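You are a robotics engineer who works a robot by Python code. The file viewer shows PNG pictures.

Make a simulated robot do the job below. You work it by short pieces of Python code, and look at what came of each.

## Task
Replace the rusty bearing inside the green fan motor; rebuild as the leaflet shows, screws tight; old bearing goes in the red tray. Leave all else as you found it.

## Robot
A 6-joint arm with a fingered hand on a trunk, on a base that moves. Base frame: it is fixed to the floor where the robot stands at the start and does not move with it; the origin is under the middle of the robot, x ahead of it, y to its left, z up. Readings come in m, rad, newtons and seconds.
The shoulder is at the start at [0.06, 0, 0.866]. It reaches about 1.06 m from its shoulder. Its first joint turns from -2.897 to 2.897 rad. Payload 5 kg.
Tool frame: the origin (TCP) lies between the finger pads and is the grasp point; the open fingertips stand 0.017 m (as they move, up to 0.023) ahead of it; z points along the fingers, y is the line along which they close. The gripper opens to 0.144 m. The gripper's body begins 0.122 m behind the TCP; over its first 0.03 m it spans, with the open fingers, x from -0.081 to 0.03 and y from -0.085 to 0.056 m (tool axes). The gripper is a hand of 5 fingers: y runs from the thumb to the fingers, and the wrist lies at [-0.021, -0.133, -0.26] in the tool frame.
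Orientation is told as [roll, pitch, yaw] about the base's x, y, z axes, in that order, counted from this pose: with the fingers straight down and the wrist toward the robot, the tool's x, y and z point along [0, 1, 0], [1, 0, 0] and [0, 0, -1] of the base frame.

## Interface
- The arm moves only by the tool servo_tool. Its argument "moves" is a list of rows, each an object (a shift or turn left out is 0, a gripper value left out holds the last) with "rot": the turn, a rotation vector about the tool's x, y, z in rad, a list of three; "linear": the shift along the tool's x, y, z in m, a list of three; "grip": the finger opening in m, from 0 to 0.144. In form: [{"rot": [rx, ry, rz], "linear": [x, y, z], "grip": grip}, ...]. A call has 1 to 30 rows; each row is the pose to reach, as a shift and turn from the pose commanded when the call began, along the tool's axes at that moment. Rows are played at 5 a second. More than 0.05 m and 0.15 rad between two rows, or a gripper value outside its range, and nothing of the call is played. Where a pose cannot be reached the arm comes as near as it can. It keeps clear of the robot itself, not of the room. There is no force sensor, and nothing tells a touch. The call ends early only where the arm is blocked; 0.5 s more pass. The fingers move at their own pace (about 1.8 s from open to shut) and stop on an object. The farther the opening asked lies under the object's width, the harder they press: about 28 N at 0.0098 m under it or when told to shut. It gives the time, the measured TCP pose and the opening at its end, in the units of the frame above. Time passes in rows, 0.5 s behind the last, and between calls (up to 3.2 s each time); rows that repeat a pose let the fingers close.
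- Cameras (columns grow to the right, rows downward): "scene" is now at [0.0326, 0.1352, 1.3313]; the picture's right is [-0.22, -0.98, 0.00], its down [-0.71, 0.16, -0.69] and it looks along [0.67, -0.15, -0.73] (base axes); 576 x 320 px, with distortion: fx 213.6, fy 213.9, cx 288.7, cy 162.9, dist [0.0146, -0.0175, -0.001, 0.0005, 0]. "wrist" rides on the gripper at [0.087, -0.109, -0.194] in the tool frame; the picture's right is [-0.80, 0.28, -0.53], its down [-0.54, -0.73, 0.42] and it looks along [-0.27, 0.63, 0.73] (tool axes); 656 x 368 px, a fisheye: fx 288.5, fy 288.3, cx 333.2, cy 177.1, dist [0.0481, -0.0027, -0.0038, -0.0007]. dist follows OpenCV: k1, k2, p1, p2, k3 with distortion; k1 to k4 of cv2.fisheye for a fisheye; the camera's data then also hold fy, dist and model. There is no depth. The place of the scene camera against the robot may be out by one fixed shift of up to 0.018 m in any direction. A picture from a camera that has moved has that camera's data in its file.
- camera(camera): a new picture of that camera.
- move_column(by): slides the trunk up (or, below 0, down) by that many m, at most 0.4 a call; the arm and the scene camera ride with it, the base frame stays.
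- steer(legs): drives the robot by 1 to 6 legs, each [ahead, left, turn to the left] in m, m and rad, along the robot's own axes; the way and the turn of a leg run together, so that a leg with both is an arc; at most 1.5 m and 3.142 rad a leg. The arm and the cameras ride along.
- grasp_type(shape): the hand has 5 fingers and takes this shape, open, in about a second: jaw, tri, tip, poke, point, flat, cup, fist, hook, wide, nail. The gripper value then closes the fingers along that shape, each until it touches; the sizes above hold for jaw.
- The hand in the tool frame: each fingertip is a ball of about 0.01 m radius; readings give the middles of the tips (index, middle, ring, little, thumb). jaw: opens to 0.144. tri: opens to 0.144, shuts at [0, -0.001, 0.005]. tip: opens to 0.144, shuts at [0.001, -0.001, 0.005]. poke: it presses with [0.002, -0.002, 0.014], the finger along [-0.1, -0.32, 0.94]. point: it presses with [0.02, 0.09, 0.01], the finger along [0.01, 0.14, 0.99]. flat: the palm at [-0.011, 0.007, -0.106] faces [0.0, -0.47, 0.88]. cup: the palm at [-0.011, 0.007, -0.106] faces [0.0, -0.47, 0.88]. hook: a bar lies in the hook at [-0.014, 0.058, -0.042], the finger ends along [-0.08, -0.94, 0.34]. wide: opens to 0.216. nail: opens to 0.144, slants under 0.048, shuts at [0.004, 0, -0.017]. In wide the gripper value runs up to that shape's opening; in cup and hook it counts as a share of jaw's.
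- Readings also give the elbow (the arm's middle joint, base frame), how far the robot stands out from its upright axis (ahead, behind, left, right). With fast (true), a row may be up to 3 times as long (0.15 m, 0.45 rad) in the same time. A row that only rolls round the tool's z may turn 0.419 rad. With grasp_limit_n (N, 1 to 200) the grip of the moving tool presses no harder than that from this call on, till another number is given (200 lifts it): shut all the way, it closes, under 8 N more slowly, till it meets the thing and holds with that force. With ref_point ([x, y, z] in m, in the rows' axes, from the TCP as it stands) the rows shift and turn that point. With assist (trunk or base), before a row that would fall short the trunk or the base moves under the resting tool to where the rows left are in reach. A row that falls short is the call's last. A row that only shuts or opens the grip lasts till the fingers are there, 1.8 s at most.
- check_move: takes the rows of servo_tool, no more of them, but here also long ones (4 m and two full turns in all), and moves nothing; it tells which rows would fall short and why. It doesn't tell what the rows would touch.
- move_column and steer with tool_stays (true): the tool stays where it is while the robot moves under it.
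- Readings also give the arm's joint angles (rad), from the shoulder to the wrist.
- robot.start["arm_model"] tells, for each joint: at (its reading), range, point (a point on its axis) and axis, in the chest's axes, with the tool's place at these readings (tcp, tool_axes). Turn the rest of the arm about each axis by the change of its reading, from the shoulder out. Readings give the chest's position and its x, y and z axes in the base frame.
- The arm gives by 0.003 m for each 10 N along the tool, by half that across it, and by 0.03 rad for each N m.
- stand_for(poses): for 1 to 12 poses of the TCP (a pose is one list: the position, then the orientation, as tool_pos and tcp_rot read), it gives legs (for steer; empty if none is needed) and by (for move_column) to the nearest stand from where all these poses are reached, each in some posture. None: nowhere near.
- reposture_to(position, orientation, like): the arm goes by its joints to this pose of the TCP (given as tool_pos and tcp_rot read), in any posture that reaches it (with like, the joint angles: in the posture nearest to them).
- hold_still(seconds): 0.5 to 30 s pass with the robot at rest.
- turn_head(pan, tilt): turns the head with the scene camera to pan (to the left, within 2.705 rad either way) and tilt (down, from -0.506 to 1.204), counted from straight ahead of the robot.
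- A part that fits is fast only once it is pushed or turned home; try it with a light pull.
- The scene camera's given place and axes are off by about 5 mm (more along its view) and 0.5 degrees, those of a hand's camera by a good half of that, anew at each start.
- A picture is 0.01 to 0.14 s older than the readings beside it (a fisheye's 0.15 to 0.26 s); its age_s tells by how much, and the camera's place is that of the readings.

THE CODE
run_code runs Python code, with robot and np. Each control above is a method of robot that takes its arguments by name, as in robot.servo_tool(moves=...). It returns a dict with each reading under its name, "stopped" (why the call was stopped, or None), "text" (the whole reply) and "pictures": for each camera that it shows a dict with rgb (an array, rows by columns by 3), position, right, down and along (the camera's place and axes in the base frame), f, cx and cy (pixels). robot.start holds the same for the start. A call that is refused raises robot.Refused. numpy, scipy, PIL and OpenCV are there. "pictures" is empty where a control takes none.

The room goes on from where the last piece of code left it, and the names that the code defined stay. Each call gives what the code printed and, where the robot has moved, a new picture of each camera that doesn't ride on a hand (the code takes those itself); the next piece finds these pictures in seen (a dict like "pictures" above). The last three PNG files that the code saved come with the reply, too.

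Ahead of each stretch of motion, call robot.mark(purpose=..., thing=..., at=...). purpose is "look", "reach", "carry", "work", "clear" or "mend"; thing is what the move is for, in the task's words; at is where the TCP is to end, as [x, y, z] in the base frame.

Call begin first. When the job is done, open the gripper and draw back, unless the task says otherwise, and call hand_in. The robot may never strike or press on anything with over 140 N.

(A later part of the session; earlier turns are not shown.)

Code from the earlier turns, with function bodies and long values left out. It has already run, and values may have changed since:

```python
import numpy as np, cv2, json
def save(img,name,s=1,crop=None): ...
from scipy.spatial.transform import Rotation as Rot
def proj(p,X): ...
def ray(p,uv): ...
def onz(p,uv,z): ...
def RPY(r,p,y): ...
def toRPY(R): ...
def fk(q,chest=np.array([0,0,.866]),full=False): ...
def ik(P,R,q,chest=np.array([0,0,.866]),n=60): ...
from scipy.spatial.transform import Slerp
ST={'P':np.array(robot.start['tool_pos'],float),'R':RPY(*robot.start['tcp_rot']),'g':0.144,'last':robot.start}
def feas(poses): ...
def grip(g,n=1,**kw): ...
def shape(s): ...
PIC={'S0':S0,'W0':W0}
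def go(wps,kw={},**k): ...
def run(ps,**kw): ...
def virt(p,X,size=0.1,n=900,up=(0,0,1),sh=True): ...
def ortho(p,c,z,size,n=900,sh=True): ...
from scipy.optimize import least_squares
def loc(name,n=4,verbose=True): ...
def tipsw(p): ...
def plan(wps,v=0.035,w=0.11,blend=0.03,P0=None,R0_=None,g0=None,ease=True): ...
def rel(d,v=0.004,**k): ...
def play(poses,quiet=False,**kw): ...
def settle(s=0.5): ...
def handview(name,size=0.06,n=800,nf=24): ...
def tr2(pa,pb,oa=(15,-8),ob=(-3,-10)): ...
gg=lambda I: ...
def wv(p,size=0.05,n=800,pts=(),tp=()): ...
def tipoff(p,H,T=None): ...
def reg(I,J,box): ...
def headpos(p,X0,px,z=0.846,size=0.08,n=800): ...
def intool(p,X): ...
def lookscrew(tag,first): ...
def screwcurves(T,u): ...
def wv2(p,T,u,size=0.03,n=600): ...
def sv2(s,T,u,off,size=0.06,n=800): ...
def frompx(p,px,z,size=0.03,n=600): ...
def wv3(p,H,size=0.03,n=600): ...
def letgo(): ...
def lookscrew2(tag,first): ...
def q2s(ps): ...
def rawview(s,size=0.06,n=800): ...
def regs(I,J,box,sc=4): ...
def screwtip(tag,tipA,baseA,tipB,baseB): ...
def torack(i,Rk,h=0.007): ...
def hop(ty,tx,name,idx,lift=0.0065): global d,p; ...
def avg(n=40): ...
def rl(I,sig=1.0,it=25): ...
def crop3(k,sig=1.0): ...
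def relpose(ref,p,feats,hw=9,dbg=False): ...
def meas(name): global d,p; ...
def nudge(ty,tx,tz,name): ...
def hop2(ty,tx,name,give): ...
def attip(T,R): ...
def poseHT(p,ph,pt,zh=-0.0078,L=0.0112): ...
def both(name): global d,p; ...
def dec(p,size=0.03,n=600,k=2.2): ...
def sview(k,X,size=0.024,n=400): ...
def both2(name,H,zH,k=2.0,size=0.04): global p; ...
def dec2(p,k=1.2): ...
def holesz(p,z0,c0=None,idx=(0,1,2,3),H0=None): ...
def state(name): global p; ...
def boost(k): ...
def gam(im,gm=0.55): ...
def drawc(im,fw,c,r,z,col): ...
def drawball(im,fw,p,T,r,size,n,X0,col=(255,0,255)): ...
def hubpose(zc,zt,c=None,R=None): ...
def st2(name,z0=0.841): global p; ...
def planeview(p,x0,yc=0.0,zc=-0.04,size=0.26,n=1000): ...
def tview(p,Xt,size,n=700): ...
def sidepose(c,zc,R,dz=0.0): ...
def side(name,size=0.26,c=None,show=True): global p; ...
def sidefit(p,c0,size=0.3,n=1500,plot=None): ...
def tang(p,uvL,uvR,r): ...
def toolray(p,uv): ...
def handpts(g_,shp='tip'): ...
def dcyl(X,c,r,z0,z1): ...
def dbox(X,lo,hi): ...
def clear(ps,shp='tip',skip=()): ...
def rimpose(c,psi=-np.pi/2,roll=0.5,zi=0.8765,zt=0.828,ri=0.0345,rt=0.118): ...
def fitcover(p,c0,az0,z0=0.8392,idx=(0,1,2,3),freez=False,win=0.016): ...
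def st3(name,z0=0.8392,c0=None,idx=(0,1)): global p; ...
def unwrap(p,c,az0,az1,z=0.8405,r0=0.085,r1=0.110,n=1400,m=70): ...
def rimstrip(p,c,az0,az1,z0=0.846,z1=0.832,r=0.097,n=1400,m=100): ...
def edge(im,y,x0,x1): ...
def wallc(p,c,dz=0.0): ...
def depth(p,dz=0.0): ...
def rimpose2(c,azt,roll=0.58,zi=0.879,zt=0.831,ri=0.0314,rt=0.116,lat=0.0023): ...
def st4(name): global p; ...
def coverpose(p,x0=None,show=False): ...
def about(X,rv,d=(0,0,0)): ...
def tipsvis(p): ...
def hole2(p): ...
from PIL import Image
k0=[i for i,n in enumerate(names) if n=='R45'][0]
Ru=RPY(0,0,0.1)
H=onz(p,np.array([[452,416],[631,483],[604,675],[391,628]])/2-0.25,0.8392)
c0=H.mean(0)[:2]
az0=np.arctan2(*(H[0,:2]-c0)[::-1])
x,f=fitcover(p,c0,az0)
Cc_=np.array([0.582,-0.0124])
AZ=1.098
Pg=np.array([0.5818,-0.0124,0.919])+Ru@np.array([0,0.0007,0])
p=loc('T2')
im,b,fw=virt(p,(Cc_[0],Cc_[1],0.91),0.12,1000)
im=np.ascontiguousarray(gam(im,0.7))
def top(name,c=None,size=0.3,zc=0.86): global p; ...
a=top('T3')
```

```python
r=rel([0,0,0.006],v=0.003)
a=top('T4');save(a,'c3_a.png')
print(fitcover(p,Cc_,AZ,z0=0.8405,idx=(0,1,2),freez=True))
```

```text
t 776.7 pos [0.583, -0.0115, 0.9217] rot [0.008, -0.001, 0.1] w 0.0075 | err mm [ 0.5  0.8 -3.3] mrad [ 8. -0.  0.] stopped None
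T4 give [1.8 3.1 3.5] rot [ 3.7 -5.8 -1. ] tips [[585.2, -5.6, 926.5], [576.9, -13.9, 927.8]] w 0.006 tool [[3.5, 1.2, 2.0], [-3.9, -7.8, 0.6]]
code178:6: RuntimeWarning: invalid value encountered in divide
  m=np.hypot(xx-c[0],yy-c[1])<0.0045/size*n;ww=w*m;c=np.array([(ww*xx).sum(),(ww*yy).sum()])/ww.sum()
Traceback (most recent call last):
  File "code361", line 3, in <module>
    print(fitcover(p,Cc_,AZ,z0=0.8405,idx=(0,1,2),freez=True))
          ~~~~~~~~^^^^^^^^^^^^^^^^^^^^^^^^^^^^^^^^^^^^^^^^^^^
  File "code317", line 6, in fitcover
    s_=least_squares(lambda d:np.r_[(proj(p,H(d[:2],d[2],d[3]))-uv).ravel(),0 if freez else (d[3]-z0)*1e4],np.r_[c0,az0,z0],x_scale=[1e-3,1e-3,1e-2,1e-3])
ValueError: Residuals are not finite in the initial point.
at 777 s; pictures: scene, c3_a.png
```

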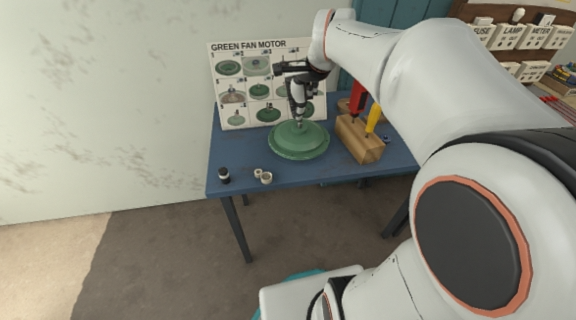

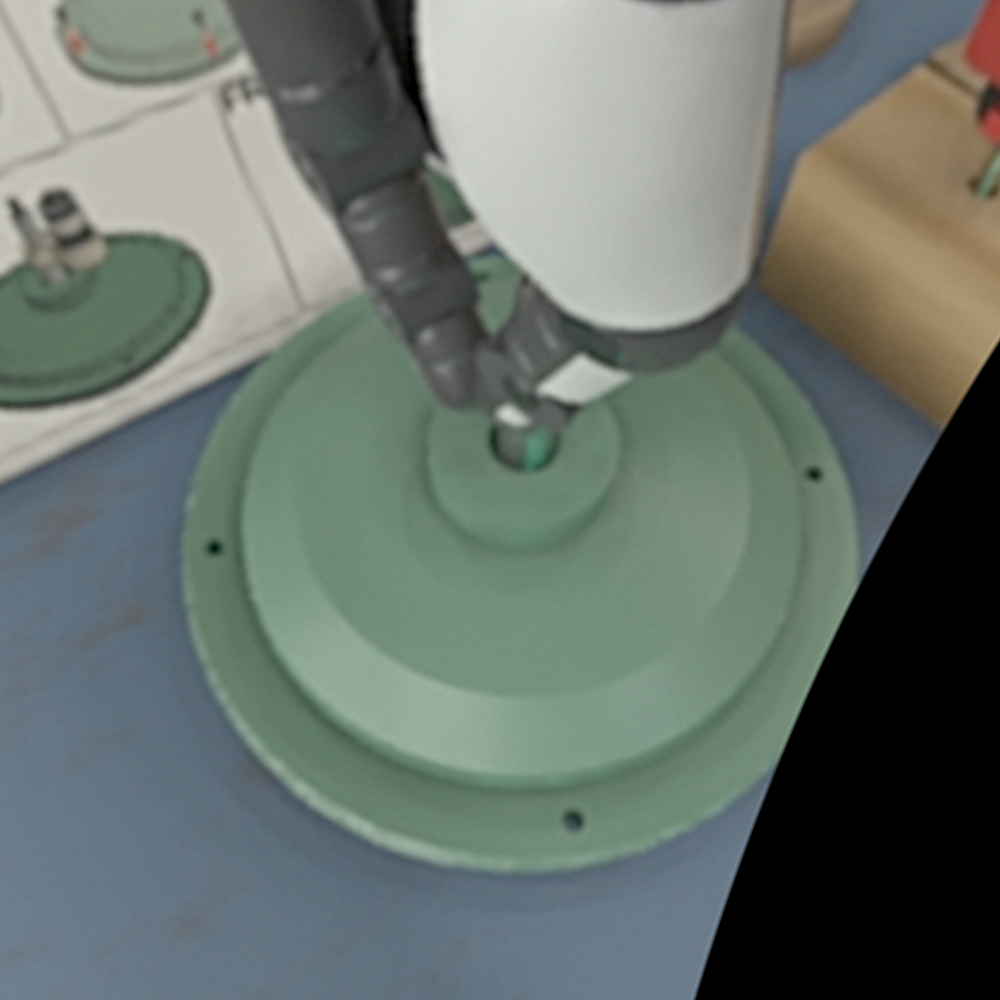

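```python
for n in ['H1','H9','H10','H11','H12']:
    q=PIC[n];im,b=ortho(q,(0.55,0.0),0.8392,0.3,600);globals()['im_'+n]=gam(im,0.7)
save(np.vstack([np.hstack([im_H1,im_H9]),np.hstack([im_H10,im_H11])]),'c3_a.png')
for n in ['H9','H10','H11','H12']: print(n,np.round(PIC[n]['cmd'][0],4),PIC[n]['cmd'][2:] ,np.round(PIC[n]['pose'][0],4))
```

```text
H9 [0.5537 0.0218 0.8796] () [0.5533 0.0206 0.8821]
H10 [0.5537 0.0218 0.8796] () [0.5542 0.0208 0.8838]
H11 [0.5537 0.0218 0.8847] () [0.5541 0.0214 0.8881]
H12 [0.5537 0.0218 0.8847] () [0.5541 0.0214 0.888 ]
at 777 s; pictures: c3_a.png
```

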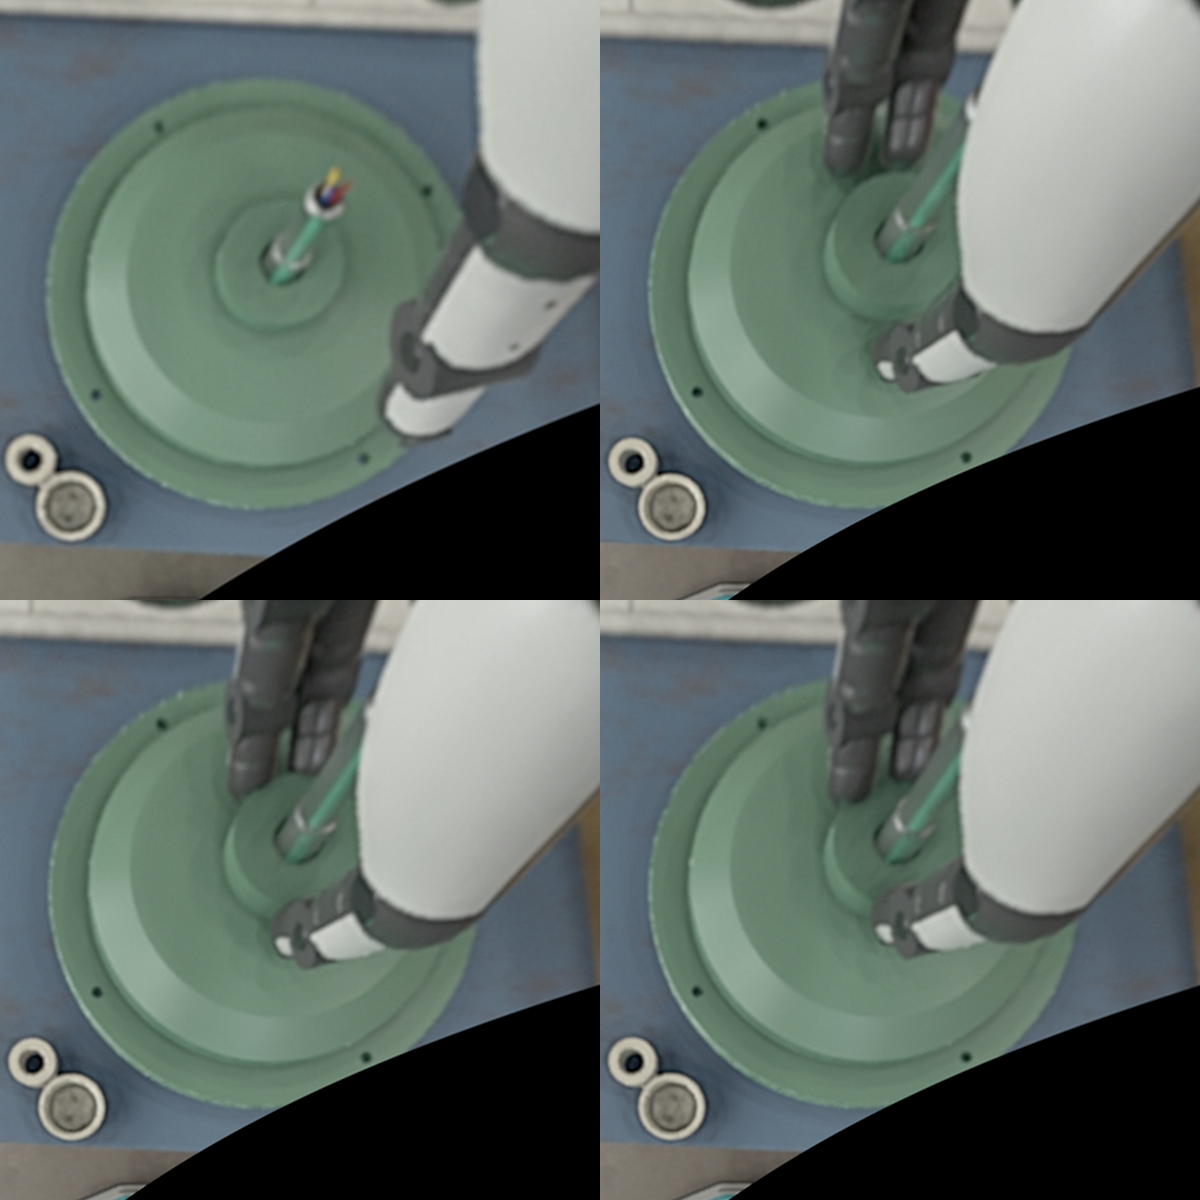

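```python
names=list(PIC.keys())
for n in names[:k0]:
    q=PIC[n]
    if 'tips' not in q or n.startswith('s'): continue
    P_,R_=q.get('pose',(q['tcp'],q['Rt']))
    if toRPY(R_)[0]<-0.9:
        q=dict(q);q['pose']=(P_,R_);T=tipsw(q)
        print(n,'P',np.round(P_,4),'rpy',np.round(toRPY(R_),2),'z',np.round(T[[0,1,4],2]*1000,1),'give',np.round((P_-q['cmd'][0])*1000,1) if 'cmd' in q else '','tool',np.round(q['tips'][[0,1,4]]*1000).astype(int).tolist())
```

```text
Wt P [ 0.5517 -0.0374  0.9065] rpy [-1.29 -0.01  0.25] z [894.9 920.1 904.9] give [ 0.  -6.6  2.6] tool [[11, 8, 5], [-14, -2, -2], [2, 4, 0]]
W80 P [0.5363 0.0221 0.9178] rpy [-1.1  -0.01  0.1 ] z [913.5 958.5 916.6] give [ 1.  -0.7  2.4] tool [[3, 82, 4], [-13, -6, -64], [0, -82, 3]]
S80 P [0.536  0.024  0.9173] rpy [-1.1 -0.   0.1] z [912.9 958.1 916.2] give  tool [[3, 82, 4], [-13, -6, -64], [0, -82, 3]]
W81 P [ 0.5413 -0.0257  0.881 ] rpy [-1.1  -0.01  0.1 ] z [878.9 929.3 879.8] give [1.3 4.  4.1] tool [[0, 29, 5], [-12, -3, -83], [0, -31, 3]]
W82 P [ 0.5421 -0.0463  0.8775] rpy [-1.1 -0.   0.1] z [875.3 919.2 875.3] give [ 0.8 -0.2  2.5] tool [[0, 40, 5], [-12, -5, -68], [0, -42, 4]]
W83 P [ 0.5421 -0.0469  0.8775] rpy [-1.1 -0.   0.1] z [875.3 919.1 875.9] give [ 0.8 -0.8  2.6] tool [[0, 40, 5], [-12, -5, -68], [0, -42, 3]]
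W84 P [ 0.5471 -0.0636  0.8861] rpy [-1.42 -0.    0.3 ] z [885.1 907.9 885.1] give [ 1.2 -1.5  4.3] tool [[0, 41, 6], [-12, -7, -67], [0, -43, 4]]
W85 P [ 0.5465 -0.063   0.881 ] rpy [-1.42 -0.    0.31] z [880.7 905.  882.1] give [ 0.9 -1.8  3.7] tool [[-1, 27, 6], [-12, -4, -84], [-2, -32, 4]]
W86 P [ 0.5465 -0.0616  0.88  ] rpy [-1.42 -0.    0.3 ] z [878.6 903.6 879.1] give [ 0.9 -0.5  2.8] tool [[1, 42, 6], [-14, -5, -68], [0, -45, 5]]
W89 P [ 0.5497 -0.0648  0.9159] rpy [-1.3   0.    0.25] z [902.8 926.7 914.3] give [ 0.9 -0.4  1.9] tool [[12, 36, 6], [-13, 35, 5], [1, -37, 4]]
W90 P [ 0.5533 -0.0006  0.9061] rpy [-1.3  -0.    0.25] z [891.7 917.8 905.2] give [ 0.6 -0.9  2.3] tool [[13, 34, 6], [-13, 36, 5], [0, -36, 4]]
at 777 s; pictures: none, as the robot has not moved
```

```python
Xr=np.array([0.756,-0.285,0.82]);cands=[]
for n,q in PIC.items():
    if q.get('model')!='fisheye' and q['f']<250: continue
    v=Xr-q['position'];d=np.linalg.norm(v);ang=np.arccos(v@q['along']/d)
    uv=proj(q,Xr)[0]
    if 30<uv[0]<626 and 30<uv[1]<338 and ang<1.05:
        px=q['rgb'][int(uv[1])-12:int(uv[1])+12,int(uv[0])-12:int(uv[0])+12].reshape(-1,3).astype(float)
        wood=np.mean((px[:,0]>px[:,2]+25))
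        cands.append((round(d,3),n,np.round(uv).tolist(),round(wood,2),np.round(q['position'],2).tolist()))
cands=[c for c in sorted(cands) if c[3]>0.4];print(len(cands))
for c in cands[:40]: print(c)
```

```text
127
(np.float64(0.288), 'R34', [341.0, 109.0], np.float64(0.65), [0.58, -0.32, 1.04])
(np.float64(0.289), 'R33', [342.0, 108.0], np.float64(0.61), [0.58, -0.32, 1.04])
(np.float64(0.29), 'tmp', [340.0, 107.0], np.float64(0.72), [0.58, -0.32, 1.04])
(np.float64(0.293), 'R32', [341.0, 111.0], np.float64(0.65), [0.57, -0.32, 1.05])
(np.float64(0.293), 'R32b', [341.0, 111.0], np.float64(0.64), [0.57, -0.32, 1.05])
(np.float64(0.293), 'R35', [339.0, 112.0], np.float64(0.64), [0.58, -0.32, 1.05])
(np.float64(0.294), 'R38', [333.0, 114.0], np.float64(0.73), [0.55, -0.32, 1.03])
(np.float64(0.296), 'R37', [332.0, 117.0], np.float64(0.72), [0.55, -0.32, 1.03])
(np.float64(0.3), 'R15', [309.0, 87.0], np.float64(0.78), [0.56, -0.36, 1.04])
(np.float64(0.3), 'R36', [329.0, 119.0], np.float64(0.73), [0.55, -0.32, 1.04])
(np.float64(0.303), 'R14', [308.0, 89.0], np.float64(0.78), [0.56, -0.36, 1.04])
(np.float64(0.307), 'R13', [308.0, 92.0], np.float64(0.79), [0.56, -0.36, 1.04])
(np.float64(0.31), 'R12', [306.0, 93.0], np.float64(0.78), [0.56, -0.36, 1.05])
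(np.float64(0.31), 'R30', [325.0, 131.0], np.float64(0.82), [0.52, -0.33, 1.01])
(np.float64(0.31), 'R31', [325.0, 130.0], np.float64(0.83), [0.52, -0.33, 1.01])
(np.float64(0.311), 'R20', [325.0, 128.0], np.float64(0.86), [0.51, -0.33, 1.01])
(np.float64(0.311), 'R21', [325.0, 129.0], np.float64(0.85), [0.52, -0.33, 1.01])
(np.float64(0.311), 'R22', [325.0, 129.0], np.float64(0.84), [0.52, -0.33, 1.01])
(np.float64(0.311), 'R28', [325.0, 128.0], np.float64(0.86), [0.52, -0.33, 1.01])
(np.float64(0.311), 'R29', [325.0, 128.0], np.float64(0.87), [0.52, -0.33, 1.01])
(np.float64(0.312), 'R19', [325.0, 128.0], np.float64(0.86), [0.51, -0.33, 1.01])
(np.float64(0.312), 'R24', [324.0, 128.0], np.float64(0.84), [0.51, -0.33, 1.01])
(np.float64(0.312), 'R25', [322.0, 131.0], np.float64(0.82), [0.52, -0.33, 1.02])
(np.float64(0.312), 'R26', [324.0, 130.0], np.float64(0.85), [0.52, -0.33, 1.01])
(np.float64(0.312), 'R27', [326.0, 129.0], np.float64(0.83), [0.51, -0.33, 1.01])
(np.float64(0.313), 'R23', [323.0, 130.0], np.float64(0.84), [0.52, -0.33, 1.02])
(np.float64(0.314), 'R17', [321.0, 131.0], np.float64(0.83), [0.52, -0.33, 1.02])
(np.float64(0.315), 'R18', [323.0, 131.0], np.float64(0.84), [0.51, -0.33, 1.02])
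(np.float64(0.341), 'R4', [266.0, 120.0], np.float64(1.0), [0.46, -0.39, 0.96])
(np.float64(0.342), 'R10', [267.0, 121.0], np.float64(1.0), [0.46, -0.4, 0.96])
(np.float64(0.342), 'R3', [263.0, 121.0], np.float64(1.0), [0.46, -0.39, 0.96])
(np.float64(0.342), 'R3b', [263.0, 121.0], np.float64(1.0), [0.46, -0.39, 0.96])
(np.float64(0.343), 'R9', [266.0, 122.0], np.float64(1.0), [0.46, -0.4, 0.96])
(np.float64(0.345), 'R16', [293.0, 118.0], np.float64(0.76), [0.54, -0.36, 1.08])
(np.float64(0.345), 'R7', [263.0, 125.0], np.float64(1.0), [0.47, -0.4, 0.97])
(np.float64(0.345), 'R8', [264.0, 123.0], np.float64(1.0), [0.46, -0.4, 0.97])
(np.float64(0.347), 'R2', [260.0, 129.0], np.float64(1.0), [0.46, -0.39, 0.98])
(np.float64(0.359), 'R5', [248.0, 146.0], np.float64(1.0), [0.47, -0.39, 1.0])
(np.float64(0.363), 'R11', [249.0, 150.0], np.float64(1.0), [0.47, -0.4, 1.01])
(np.float64(0.37), 'R1', [241.0, 150.0], np.float64(1.0), [0.46, -0.39, 1.02])
at 777 s; pictures: none, as the robot has not moved
```

```python
ims=[];BK={}
for n in ['R34','R19','R4','R1']:
    im,b,fw=virt(PIC[n],Xr,0.2,700);BK[n]=(b,fw);ims.append(np.ascontiguousarray(gam(im,0.8)))
save(np.vstack([np.hstack(ims[:2]),np.hstack(ims[2:])]),'c3_a.png')
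Image.fromarray(PIC['R19']['rgb']).resize((1312,736),Image.LANCZOS).save('c3_w.png')
```

```text
at 777 s; pictures: c3_a.png, c3_w.png
```

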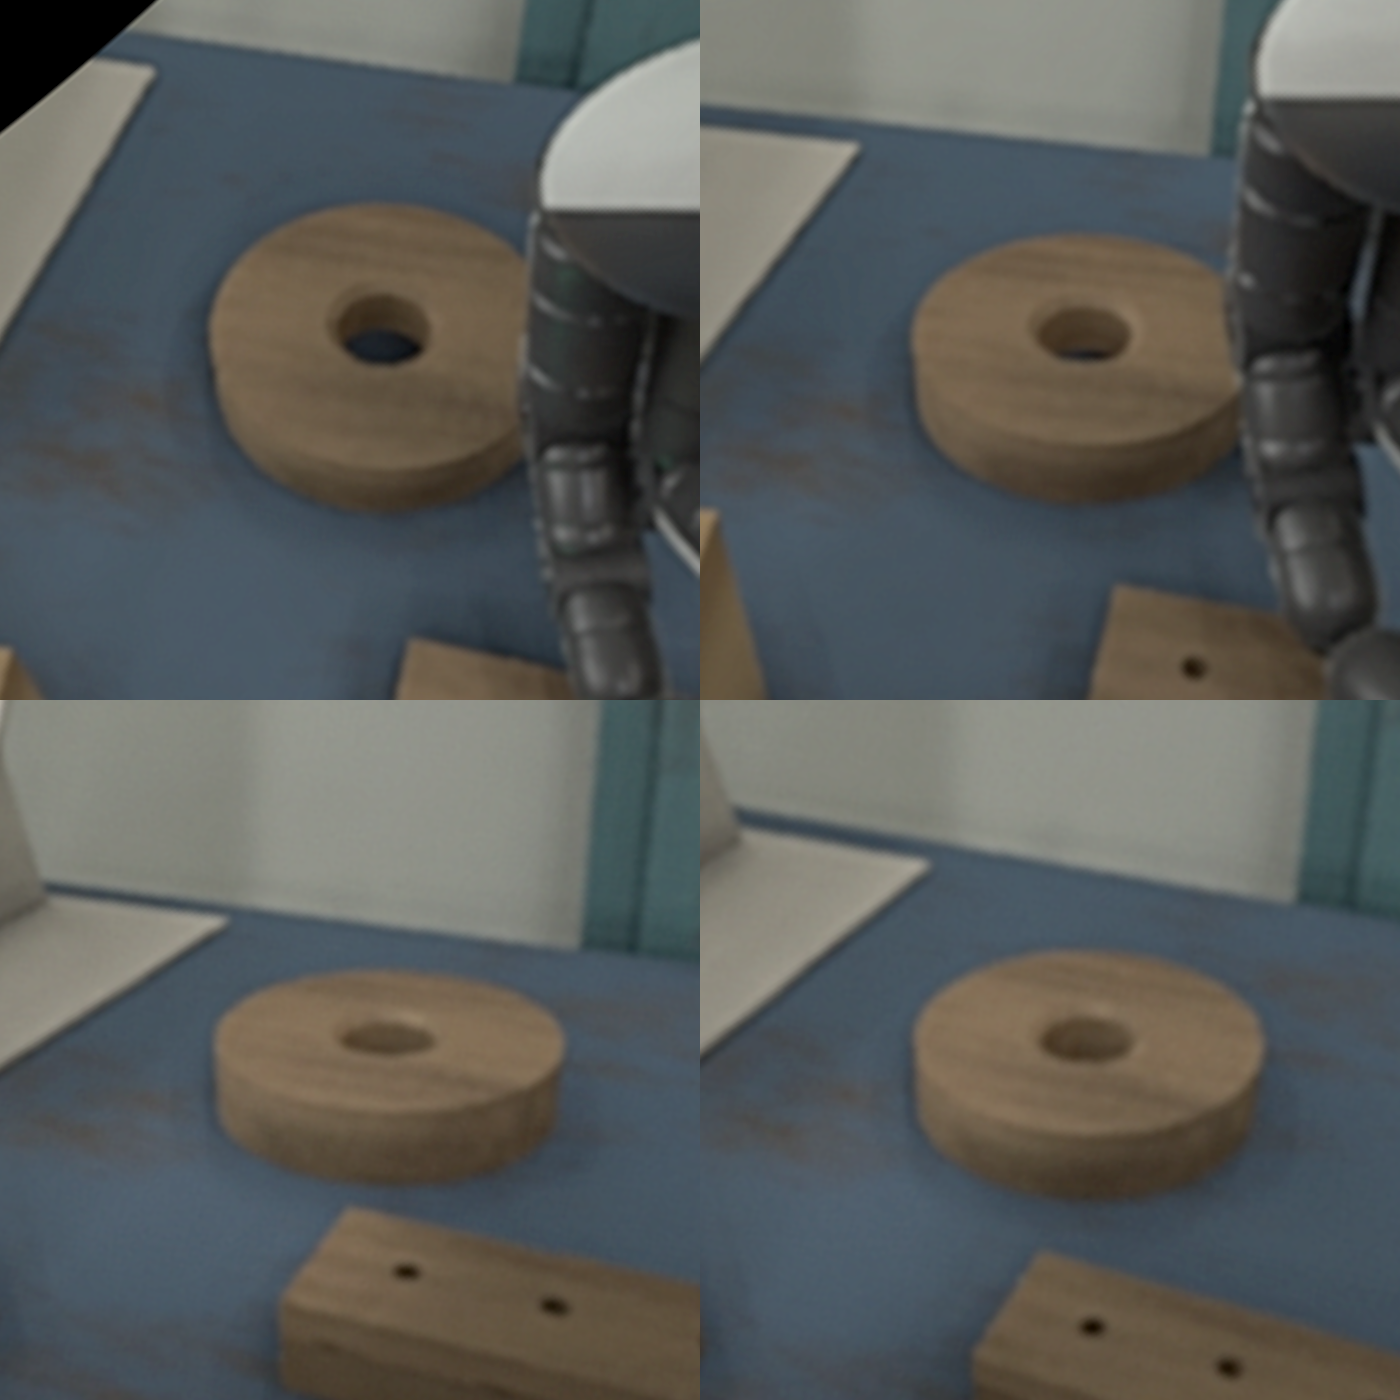

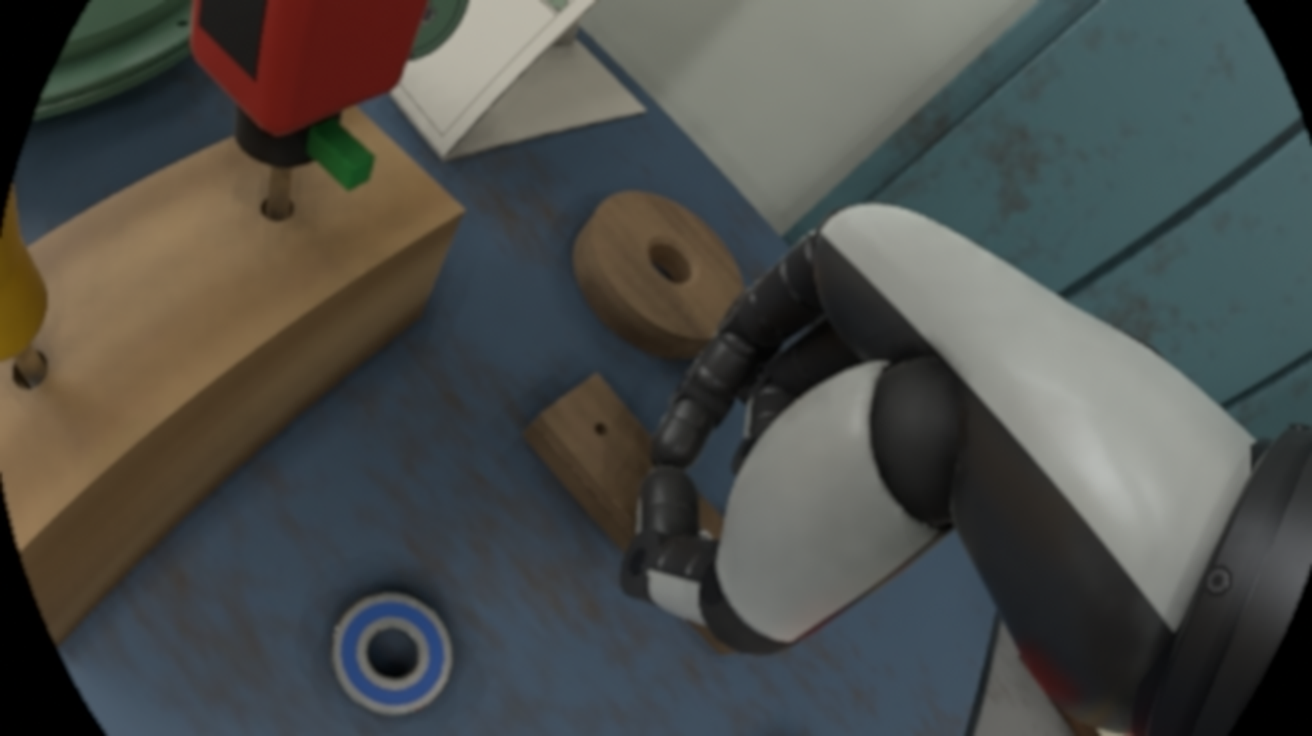

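```python
pts={'R34':[(210,330),(385,203),(300,222),(240,262),(470,222),(390,470),(280,440),(480,447)],
'R19':[(212,338),(385,233),(280,255),(490,252),(385,447),(270,418),(490,424)],
'R4':[(215,348),(565,348),(390,269),(390,411),(280,285),(500,286),(280,395),(500,394)],
'R1':[(214,342),(566,342),(390,250),(390,435),(280,271),(500,271),(280,413),(500,413)]}
bot={'R34':[(390,511)],'R19':[(385,503)],'R4':[(390,483)],'R1':[(390,497)]}
def res(x):
    o=[]
    for n,l in pts.items():
        for u in l:
            X=onz(PIC[n],BK[n][0](*u),x[3])[0];o.append(np.linalg.norm(X[:2]-x[:2])-x[2])
        for u in bot[n]:
            X=onz(PIC[n],BK[n][0](*u),0.8)[0];o.append(np.linalg.norm(X[:2]-x[:2])-x[2])
    return np.array(o)*1000
s=least_squares(res,[0.756,-0.285,0.05,0.825],x_scale=1e-3);print(s.x,np.round(s.fun,1));RING0=s.x.copy()
# leaflet's right edge from the plane
q=PIC['R19'];print('leaflet corner',onz(q,np.array([445,157])/2,0.80),'base plate corner',onz(q,np.array([643,110])/2,0.80))
d=ray(q,np.array([592,2])/2)[0];o=q['position'];nrm=np.array([1,-0.0434,-0.55]);t=((np.array([0.7056,-0.1853,0.8])-o)@nrm)/(d@nrm);print('edge pt',o+t*d)
for z in (0.84,0.85,0.86,0.88,0.9): 
    e=np.array([0.7056+0.55*(z-0.8),-0.1853-0.024*(z-0.8)]);print(z,np.linalg.norm(e-RING0[:2]))
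```

```text
[ 0.7664 -0.2936  0.05    0.8224] [ 0.5 -0.3 -1.6 -0.5 -0.6  0.5  0.2 -0.5 -0.3 -0.  -0.2 -1.1  1.6  1.6
  1.1  0.3 -0.3  0.7  0.3  1.7 -0.6  0.3  1.4  0.1 -1.6 -2.8  0.7  0.3
 -0.6  1.3 -1.3 -0.   1.2 -0.1 -1.4]
leaflet corner [[ 0.7111 -0.1702  0.8   ]] base plate corner [[ 0.8991 -0.1785  0.8   ]]
edge pt [ 0.7614 -0.175   0.9006]
0.84 0.11414444184732933
0.85 0.11216481725539175
0.86 0.11042442689564894
0.88 0.10770615259040071
0.9 0.10606666468038327
at 777 s; pictures: none, as the robot has not moved
```

```python
q0=np.array(ST['last']['joint angles']);print(q0)
BAR=np.array([-0.014,0.035,-0.065])
def hookpose(c,z,yaw,roll=np.pi/2,bar=BAR):
    R=RPY(roll,0,yaw);P=np.array([c[0],c[1],0])-R@bar;P[2]=z;return P,R
for c in [(0.59,-0.02),(0.60,0.215)]:
  for ch in (0.866,1.0):
    for yaw in (-0.9,-1.3,-1.7,-2.1,-2.5):
        P,R=hookpose(c,0.955,yaw)
        # continuous path from an upright hover
        q=q0.copy();P0=np.array([c[0],c[1],1.05]);sl=Slerp([0,1],Rot.from_matrix([RPY(0,0,0.1),R]));svm=1
        for u in np.linspace(0,1,25):
            q,e,sv=ik(P0+(P-P0)*u,sl(u).as_matrix(),q,np.array([0,0,ch]));svm=min(svm,sv)
        _,_,pt,_=fk(q,np.array([0,0,ch]),True)
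        print(c,ch,yaw,'err',round(e,4),'sv',round(sv,3),round(svm,3),np.round(q,2),'wrist',np.round(pt[6],2),np.round(pt[5],2),'elbow',np.round(pt[3],2))
```

```text
[ 0.115 -0.159  0.     1.904 -0.044  0.89  -0.543]
(0.59, -0.02) 0.866 -0.9 err 0.034 sv 0.078 0.057 [ 0.03 -0.18  0.    2.57  2.79  1.01 -1.79] wrist [ 0.42 -0.01  0.95] [ 0.35 -0.01  0.95] elbow [0.04 0.   1.22]
(0.59, -0.02) 0.866 -1.3 err 0.289 sv 0.088 0.019 [-0.34 -0.1   0.    2.57  2.86  1.39 -2.39] wrist [0.4  0.11 0.95] [0.33 0.1  0.93] elbow [0.06 0.   1.22]
(0.59, -0.02) 0.866 -1.7 err 0.1629 sv 0.133 0.008 [-0.44  0.13  0.    2.27 -2.31  1.59  3.  ] wrist [0.46 0.12 0.93] [0.41 0.17 0.93] elbow [0.14 0.04 1.21]
(0.59, -0.02) 0.866 -2.1 err 0.0682 sv 0.126 0.027 [-0.47  0.38  0.    1.93 -2.18  1.98  3.  ] wrist [0.53 0.16 0.93] [0.51 0.22 0.93] elbow [0.21 0.08 1.18]
(0.59, -0.02) 0.866 -2.5 err 0.0 sv 0.085 0.039 [-0.41  0.62  0.    1.55 -2.28  2.46  2.83] wrist [0.61 0.17 0.93] [0.61 0.24 0.93] elbow [0.28 0.09 1.13]
(0.59, -0.02) 1.0 -0.9 err 0.0309 sv 0.083 0.06 [ 0.03  0.31  0.    2.57  2.6   1.61 -2.04] wrist [ 0.42 -0.01  0.94] [ 0.35 -0.01  0.94] elbow [ 0.2  -0.    1.33]
(0.59, -0.02) 1.0 -1.3 err 0.1962 sv 0.084 0.034 [-0.32  0.34  0.    2.57  2.86  1.69 -2.23] wrist [0.4  0.1  0.93] [0.33 0.09 0.93] elbow [0.21 0.05 1.32]
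(0.59, -0.02) 1.0 -1.7 err 0.4595 sv 0.08 0.013 [-0.66  0.36  0.    2.57  2.86  1.96 -2.34] wrist [0.35 0.2  0.94] [0.29 0.18 0.92] elbow [0.19 0.1  1.32]
(0.59, -0.02) 1.0 -2.1 err 0.0 sv 0.122 0.006 [-0.47  0.65  0.    1.92  2.27 -1.96  1.65] wrist [0.53 0.16 0.93] [0.51 0.22 0.93] elbow [0.28 0.11 1.26]
(0.59, -0.02) 1.0 -2.5 err 0.0416 sv 0.092 0.016 [-0.41  0.84  0.    1.56 -2.13  2.34  3.  ] wrist [0.61 0.17 0.93] [0.61 0.24 0.93] elbow [0.33 0.11 1.21]
(0.6, 0.215) 0.866 -0.9 err 0.2832 sv 0.096 0.016 [-0.62  0.02  0.    2.39 -2.72  1.16  3.  ] wrist [0.41 0.2  0.94] [0.34 0.2  0.94] elbow [0.1  0.03 1.22]
(0.6, 0.215) 0.866 -1.3 err 0.158 sv 0.133 0.049 [-0.81  0.25  0.    2.12 -2.31  1.55  3.  ] wrist [0.43 0.29 0.93] [0.36 0.32 0.93] elbow [0.15 0.09 1.2 ]
(0.6, 0.215) 0.866 -1.7 err 0.0532 sv 0.12 0.069 [-0.84  0.5   0.    1.75 -2.18  1.96  3.  ] wrist [0.48 0.36 0.93] [0.43 0.41 0.93] elbow [0.2  0.15 1.16]
(0.6, 0.215) 0.866 -2.1 err 0.0 sv 0.077 0.077 [-0.79  0.75  0.    1.33 -2.33  2.46  2.72] wrist [0.54 0.39 0.93] [0.52 0.46 0.93] elbow [0.25 0.19 1.1 ]
(0.6, 0.215) 0.866 -2.5 err 0.3835 sv 0.037 0.037 [-0.72  1.03  0.    0.93 -2.86  2.86  0.94] wrist [0.62 0.4  0.91] [0.6  0.47 0.9 ] elbow [0.3  0.21 1.01]
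(0.6, 0.215) 1.0 -0.9 err 0.3304 sv 0.102 0.008 [-0.59  0.33  0.    2.44 -2.86  1.43  3.  ] wrist [0.41 0.19 0.95] [0.34 0.19 0.96] elbow [0.18 0.08 1.32]
(0.6, 0.215) 1.0 -1.3 err 0.235 sv 0.139 0.033 [-0.8   0.53  0.    2.14 -2.43  1.67  3.  ] wrist [0.43 0.28 0.94] [0.36 0.31 0.94] elbow [0.21 0.15 1.28]
(0.6, 0.215) 1.0 -1.7 err 0.1315 sv 0.122 0.051 [-0.84  0.73  0.    1.76 -2.17  1.95  3.  ] wrist [0.47 0.35 0.93] [0.42 0.4  0.93] elbow [0.24 0.2  1.24]
(0.6, 0.215) 1.0 -2.1 err 0.0003 sv 0.081 0.063 [-0.79  0.96  0.    1.33 -2.2   2.37  3.  ] wrist [0.54 0.39 0.93] [0.52 0.46 0.93] elbow [0.28 0.22 1.17]
(0.6, 0.215) 1.0 -2.5 err 0.3935 sv 0.035 0.035 [-0.71  1.29  0.    0.8  -2.86  2.86  1.04] wrist [0.63 0.41 0.91] [0.61 0.47 0.89] elbow [0.33 0.23 1.06]
at 777 s; pictures: none, as the robot has not moved
```

```python
rng=np.random.default_rng(0)
def allik(P,R,ch=0.866,n=40):
    out=[]
    for i in range(n):
        q=np.array([rng.uniform(-1,0.5),rng.uniform(0,0.8),0,rng.uniform(1.2,2.3),rng.uniform(-2.8,2.8),rng.uniform(-2.5,2.5),rng.uniform(-3,3)])
        q,e,sv=ik(P,R,q,np.array([0,0,ch]),n=80)
        if e<1e-4 and not any(np.abs(q-o[0]).max()<0.02 for o in out): out.append((q,sv))
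    return out
for c in [(0.59,-0.02),(0.60,0.215)]:
    for yaw in (-1.0,-1.3,-1.6,-1.9,-2.2):
        P,R=hookpose(c,0.955,yaw)
        for q,sv in allik(P,R,n=20): print(c,yaw,np.round(q,2),round(sv,3))
```

```text
(0.59, -0.02) -1.3 [-0.3  -0.07  0.    2.51  1.14 -1.22  1.42] 0.093
(0.59, -0.02) -1.3 [-0.29 -0.07  0.    2.51 -2.68  1.22 -2.39] 0.093
(0.59, -0.02) -1.6 [-0.43  0.09  0.    2.32  1.65 -1.5   1.34] 0.107
(0.59, -0.02) -1.6 [-0.43  0.09  0.    2.32 -2.37  1.5  -2.68] 0.125
(0.59, -0.02) -1.9 [-0.47  0.27  0.    2.09  2.04 -1.79  1.35] 0.118
(0.59, -0.02) -1.9 [-0.47  0.27  0.    2.09 -2.22  1.79 -2.91] 0.136
(0.59, -0.02) -2.2 [-0.46  0.44  0.    1.83  2.39 -2.09  1.42] 0.114
(0.6, 0.215) -1.0 [-0.72  0.11  0.    2.3  -2.56  1.28 -2.5 ] 0.108
(0.6, 0.215) -1.0 [-0.72  0.11  0.    2.3   1.3  -1.28  1.36] 0.106
(0.6, 0.215) -1.3 [-0.81  0.26  0.    2.1   1.75 -1.55  1.28] 0.119
(0.6, 0.215) -1.3 [-0.81  0.26  0.    2.1  -2.31  1.55 -2.77] 0.134
(0.6, 0.215) -1.6 [-0.84  0.44  0.    1.84  2.12 -1.85  1.29] 0.121
(0.6, 0.215) -1.9 [-0.82  0.62  0.    1.54  2.47 -2.19  1.37] 0.108
(0.6, 0.215) -1.9 [-0.82  0.62  0.    1.54 -2.21  2.19  2.98] 0.102
(0.6, 0.215) -2.2 [-0.77  0.82  0.    1.21 -2.45  2.65  2.55] 0.059
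at 777 s; pictures: none, as the robot has not moved
```

```python
Rr=RPY(0.12,0.03,-0.1)
Pring=np.array([RING0[0],RING0[1],0.8175])
robot.mark(purpose='clear',thing='shaft of the fan motor',at=[0.60,-0.03,1.0])
play([(ST['P'],ST['R'],0.04)]*2,quiet=True)
go([(ST['P']+np.array([0,0.002,0.05]),Ru,0.06),(np.array([0.61,-0.04,1.03]),Ru,0.10)],v=0.04)
shape('tri')
wps=[(np.array([0.70,-0.17,1.06]),RPY(0.08,0,0),0.135),(Pring+np.array([0,0,0.16]),Rr,0.13),(Pring+np.array([0,0,0.06]),Rr,0.125)]
ps=plan(wps,v=0.045,blend=0.06);print(feas(ps));clear(ps,'tri');clear([(Pring,Rr,0.125)],'tri')
```

```text
t 780.9 pos [0.61, -0.0397, 1.0316] rot [0.003, -0.002, 0.1] w 0.1038 | err mm [0.  0.3 1.6] mrad [ 3. -2.  0.] stopped None
t 781.8 pos [0.61, -0.0396, 1.0317] rot [0.003, -0.002, 0.1] w 0.1327 | err mm [0.  0.4 1.7] mrad [ 3. -2.  0.] stopped None
[[0.0123, 0.0768, 0.0053], [-0.0122, 0.0737, 0.0056], [-0.0347, -0.0098, -0.0793], [-0.0513, -0.0122, -0.0883], [-0.0008, -0.0829, 0.002]]
(np.float64(8.061208021849866e-06), np.float64(0.0414100405190156), np.float64(0.1561559056894083), array([ 0.5263,  0.6831,  0.    ,  0.93  ,  0.0612,  1.2021, -0.8338]))
red 25 mm@4 [0, -77, 4]; leaf 29 mm@4 [-12, 77, 5]
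table -1 mm@0 [-12, 73, 5]; red 37 mm@0 [87, -109, -200]; leaf 35 mm@0 [-21, -133, -260]
at 782 s; pictures: scene
```

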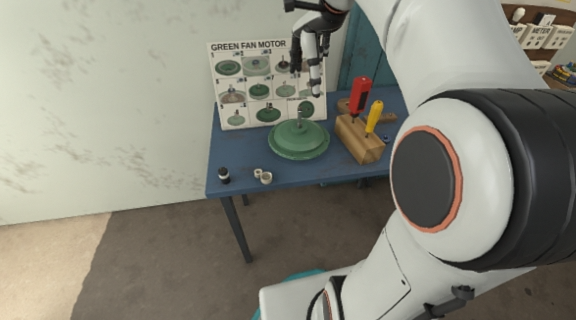

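```python
p=loc('T5',verbose=True)
robot.mark(purpose='reach',thing='wooden ring (stator stand)',at=list(Pring))
run(ps);settle();p=loc('T6')
im,b,fw=virt(p,(RING0[0],RING0[1],0.82),0.24,1000);im=np.ascontiguousarray(gam(im,0.75))
drawc(im,fw,RING0[:2],0.05,0.8224,(255,255,0));drawc(im,fw,RING0[:2],0.05,0.80,(0,255,255))
save(im,'c3_a.png');Image.fromarray(p['rgb']).resize((1312,736),Image.LANCZOS).save('c3_w.png');print(tipsw(p))
```

```text
T5 35 pose [ 0.6101 -0.0394  1.0318] [ 0.0027 -0.0028  0.0997] vs cmd [0.1 0.6 1.8] [ 3.  -2.5 -0.3]
t 789.2 pos [0.7675, -0.2913, 0.8781] rot [0.121, 0.025, -0.098] w 0.1258 | err mm [1.1 2.3 0.6] mrad [ 1. -5.  2.] stopped None
T6 26 pose [ 0.7676 -0.2918  0.8787] [ 0.1202  0.028  -0.0976] vs cmd [1.2 1.8 1.2] [ 0.  -2.   2.4]
[[ 0.8404 -0.2869  0.8728]
 [ 0.8388 -0.3098  0.8697]
 [ 0.7557 -0.3348  0.9535]
 [ 0.7515 -0.3519  0.959 ]
 [ 0.6939 -0.2839  0.8758]]
at 790 s; pictures: scene, c3_a.png, c3_w.png
```

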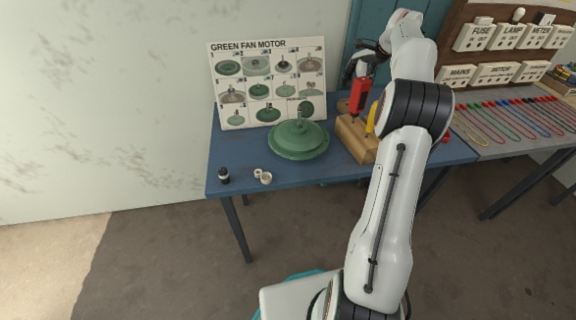

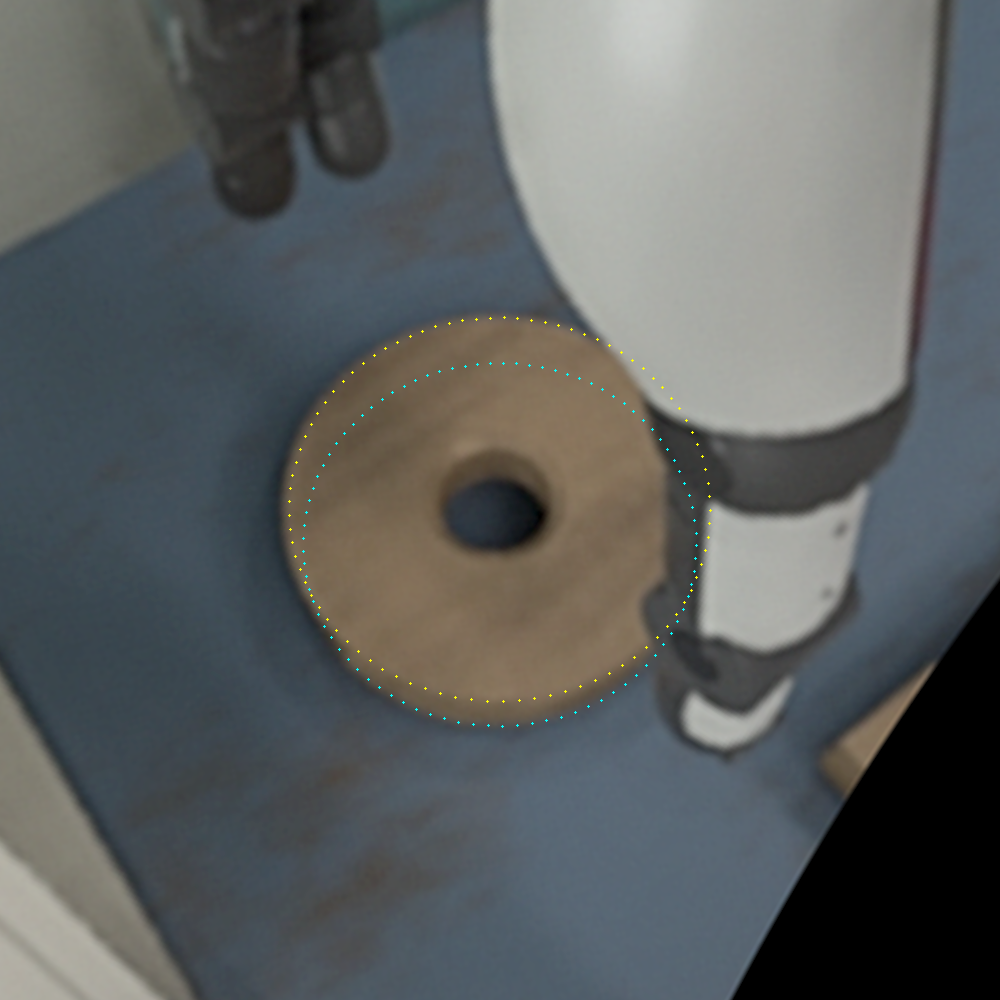

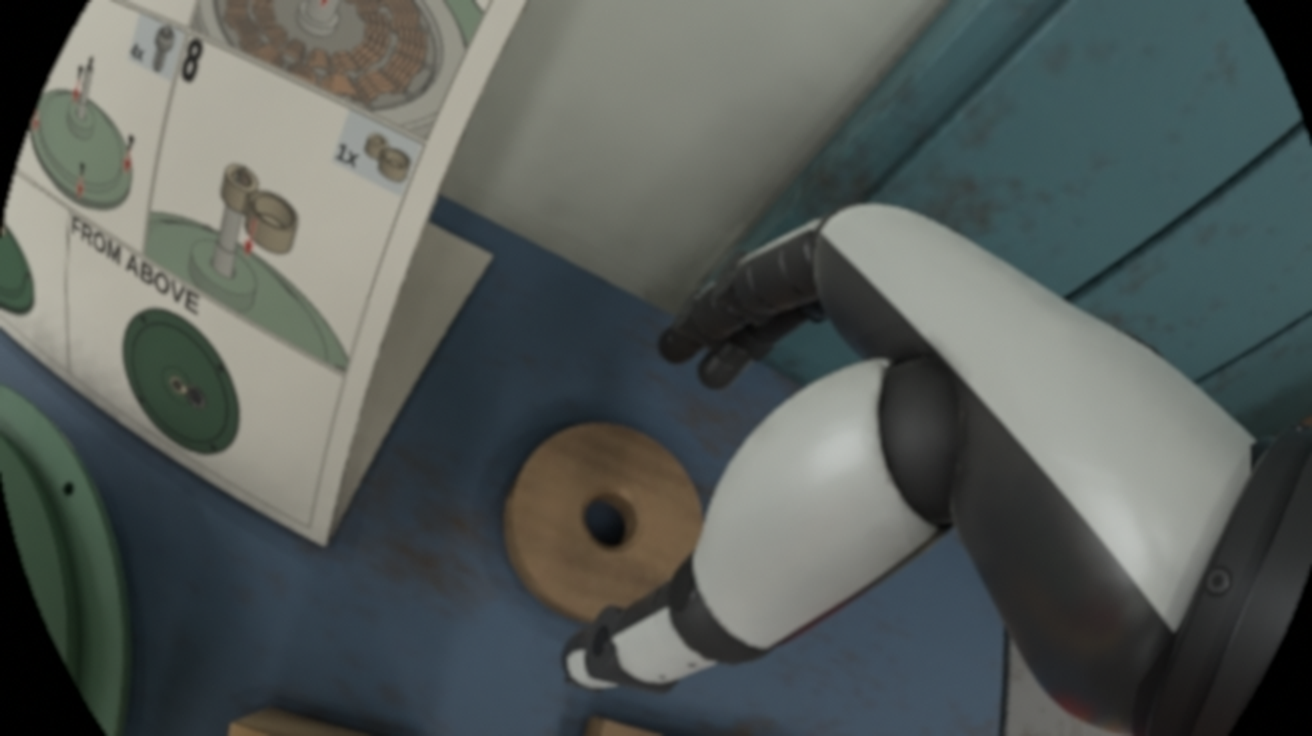

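```python
RING0[:2]=[0.7672,-0.2928]
Pring=np.array([0.7662,-0.2945,0.8188])
go([(Pring,Rr,0.118)],v=0.02)
grip(0.08,1,grasp_limit_n=12)
robot.mark(purpose='carry',thing='wooden ring (stator stand)',at=[0.60,0.215,0.819])
rel([0,0,0.006],v=0.003)
a=top('T7',c=RING0[:2],size=0.24,zc=0.82)
im,b,fw=virt(p,(RING0[0],RING0[1],0.82),0.24,1000);im=np.ascontiguousarray(gam(im,0.75))
drawc(im,fw,RING0[:2],0.05,0.8224,(255,255,0));drawc(im,fw,RING0[:2],0.05,0.80,(0,255,255));save(im,'c3_a.png')
```

```text
t 790.8 pos [0.7662, -0.293, 0.8208] rot [0.121, 0.028, -0.096] w 0.1191 | err mm [0.  1.5 2. ] mrad [ 1. -2.  4.] stopped None
t 792.3 pos [0.7664, -0.2928, 0.8204] rot [0.121, 0.026, -0.1] w 0.0931 | err mm [0.2 1.7 1.6] mrad [ 1. -4. -0.] stopped None
t 793.6 pos [0.7674, -0.2925, 0.8235] rot [0.123, 0.027, -0.101] w 0.0926 | err mm [ 1.2  2.  -1.3] mrad [ 3. -3. -1.] stopped None
T7 give [ 1.7  2.3 -1.5] rot [-3.2  2.3  0.1] tips [[820.7, -284.1, 816.9], [708.8, -285.1, 820.4]] w 0.0926 tool [[12.7, 51.9, 6.3], [0.6, -59.4, 4.9]]
at 794 s; pictures: scene, c3_a.png
```

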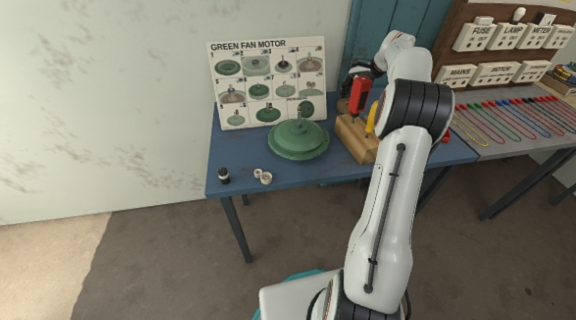

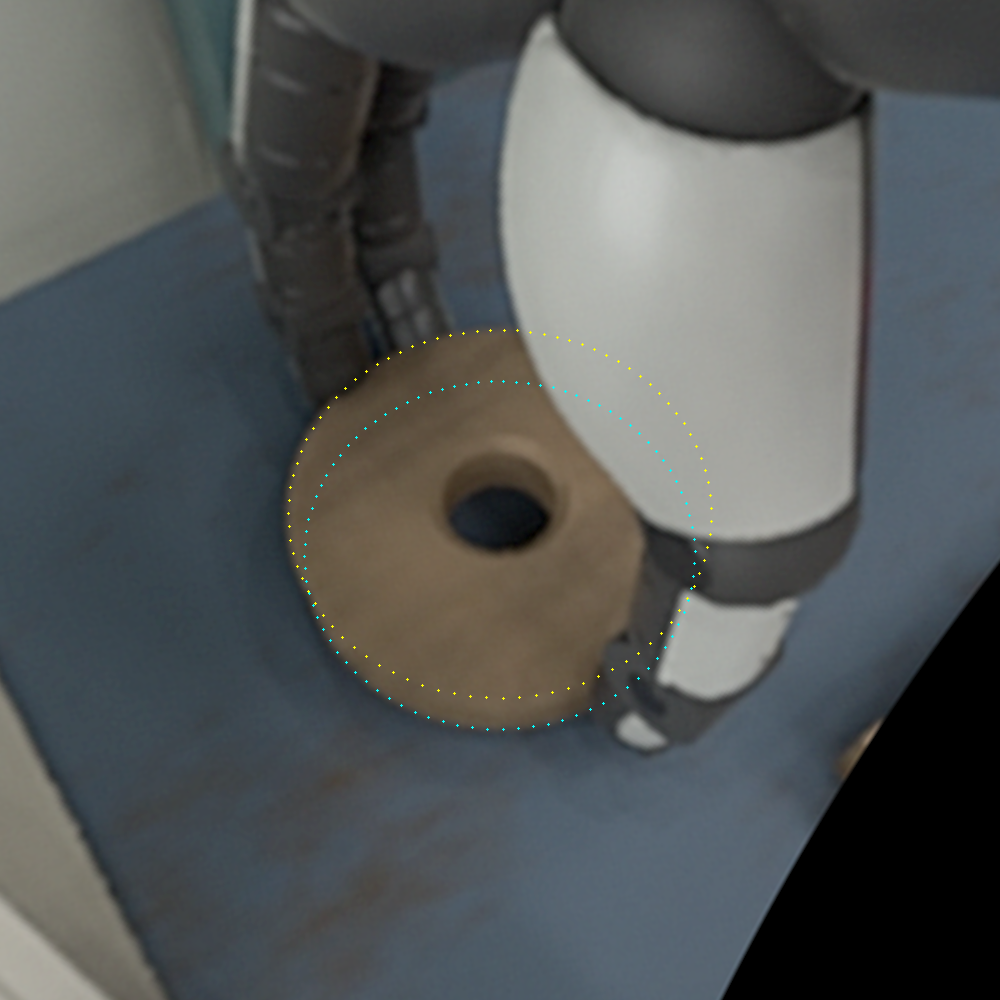

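```python
rel([0,0,0.002],v=0.003)
a=top('T8',c=RING0[:2],size=0.24,zc=0.82)
im,b,fw=virt(p,(RING0[0],RING0[1],0.82),0.24,1000);im=np.ascontiguousarray(gam(im,0.75))
drawc(im,fw,RING0[:2],0.05,0.8224,(255,255,0));drawc(im,fw,RING0[:2],0.05,0.80,(0,255,255));save(im,'c3_a.png')
```

```text
t 794.9 pos [0.767, -0.293, 0.8269] rot [0.121, 0.028, -0.101] w 0.0926 | err mm [0.8 1.5 0.1] mrad [ 1. -2. -1.] stopped None
T8 give [1.8 2.6 0.6] rot [-1.7  6.1  0.6] tips [[820.7, -283.8, 820.7], [710.8, -284.0, 824.6]] w 0.0925 tool [[12.7, 51.9, 6.3], [1.6, -57.5, 5.1]]
at 795 s; pictures: scene, c3_a.png
```

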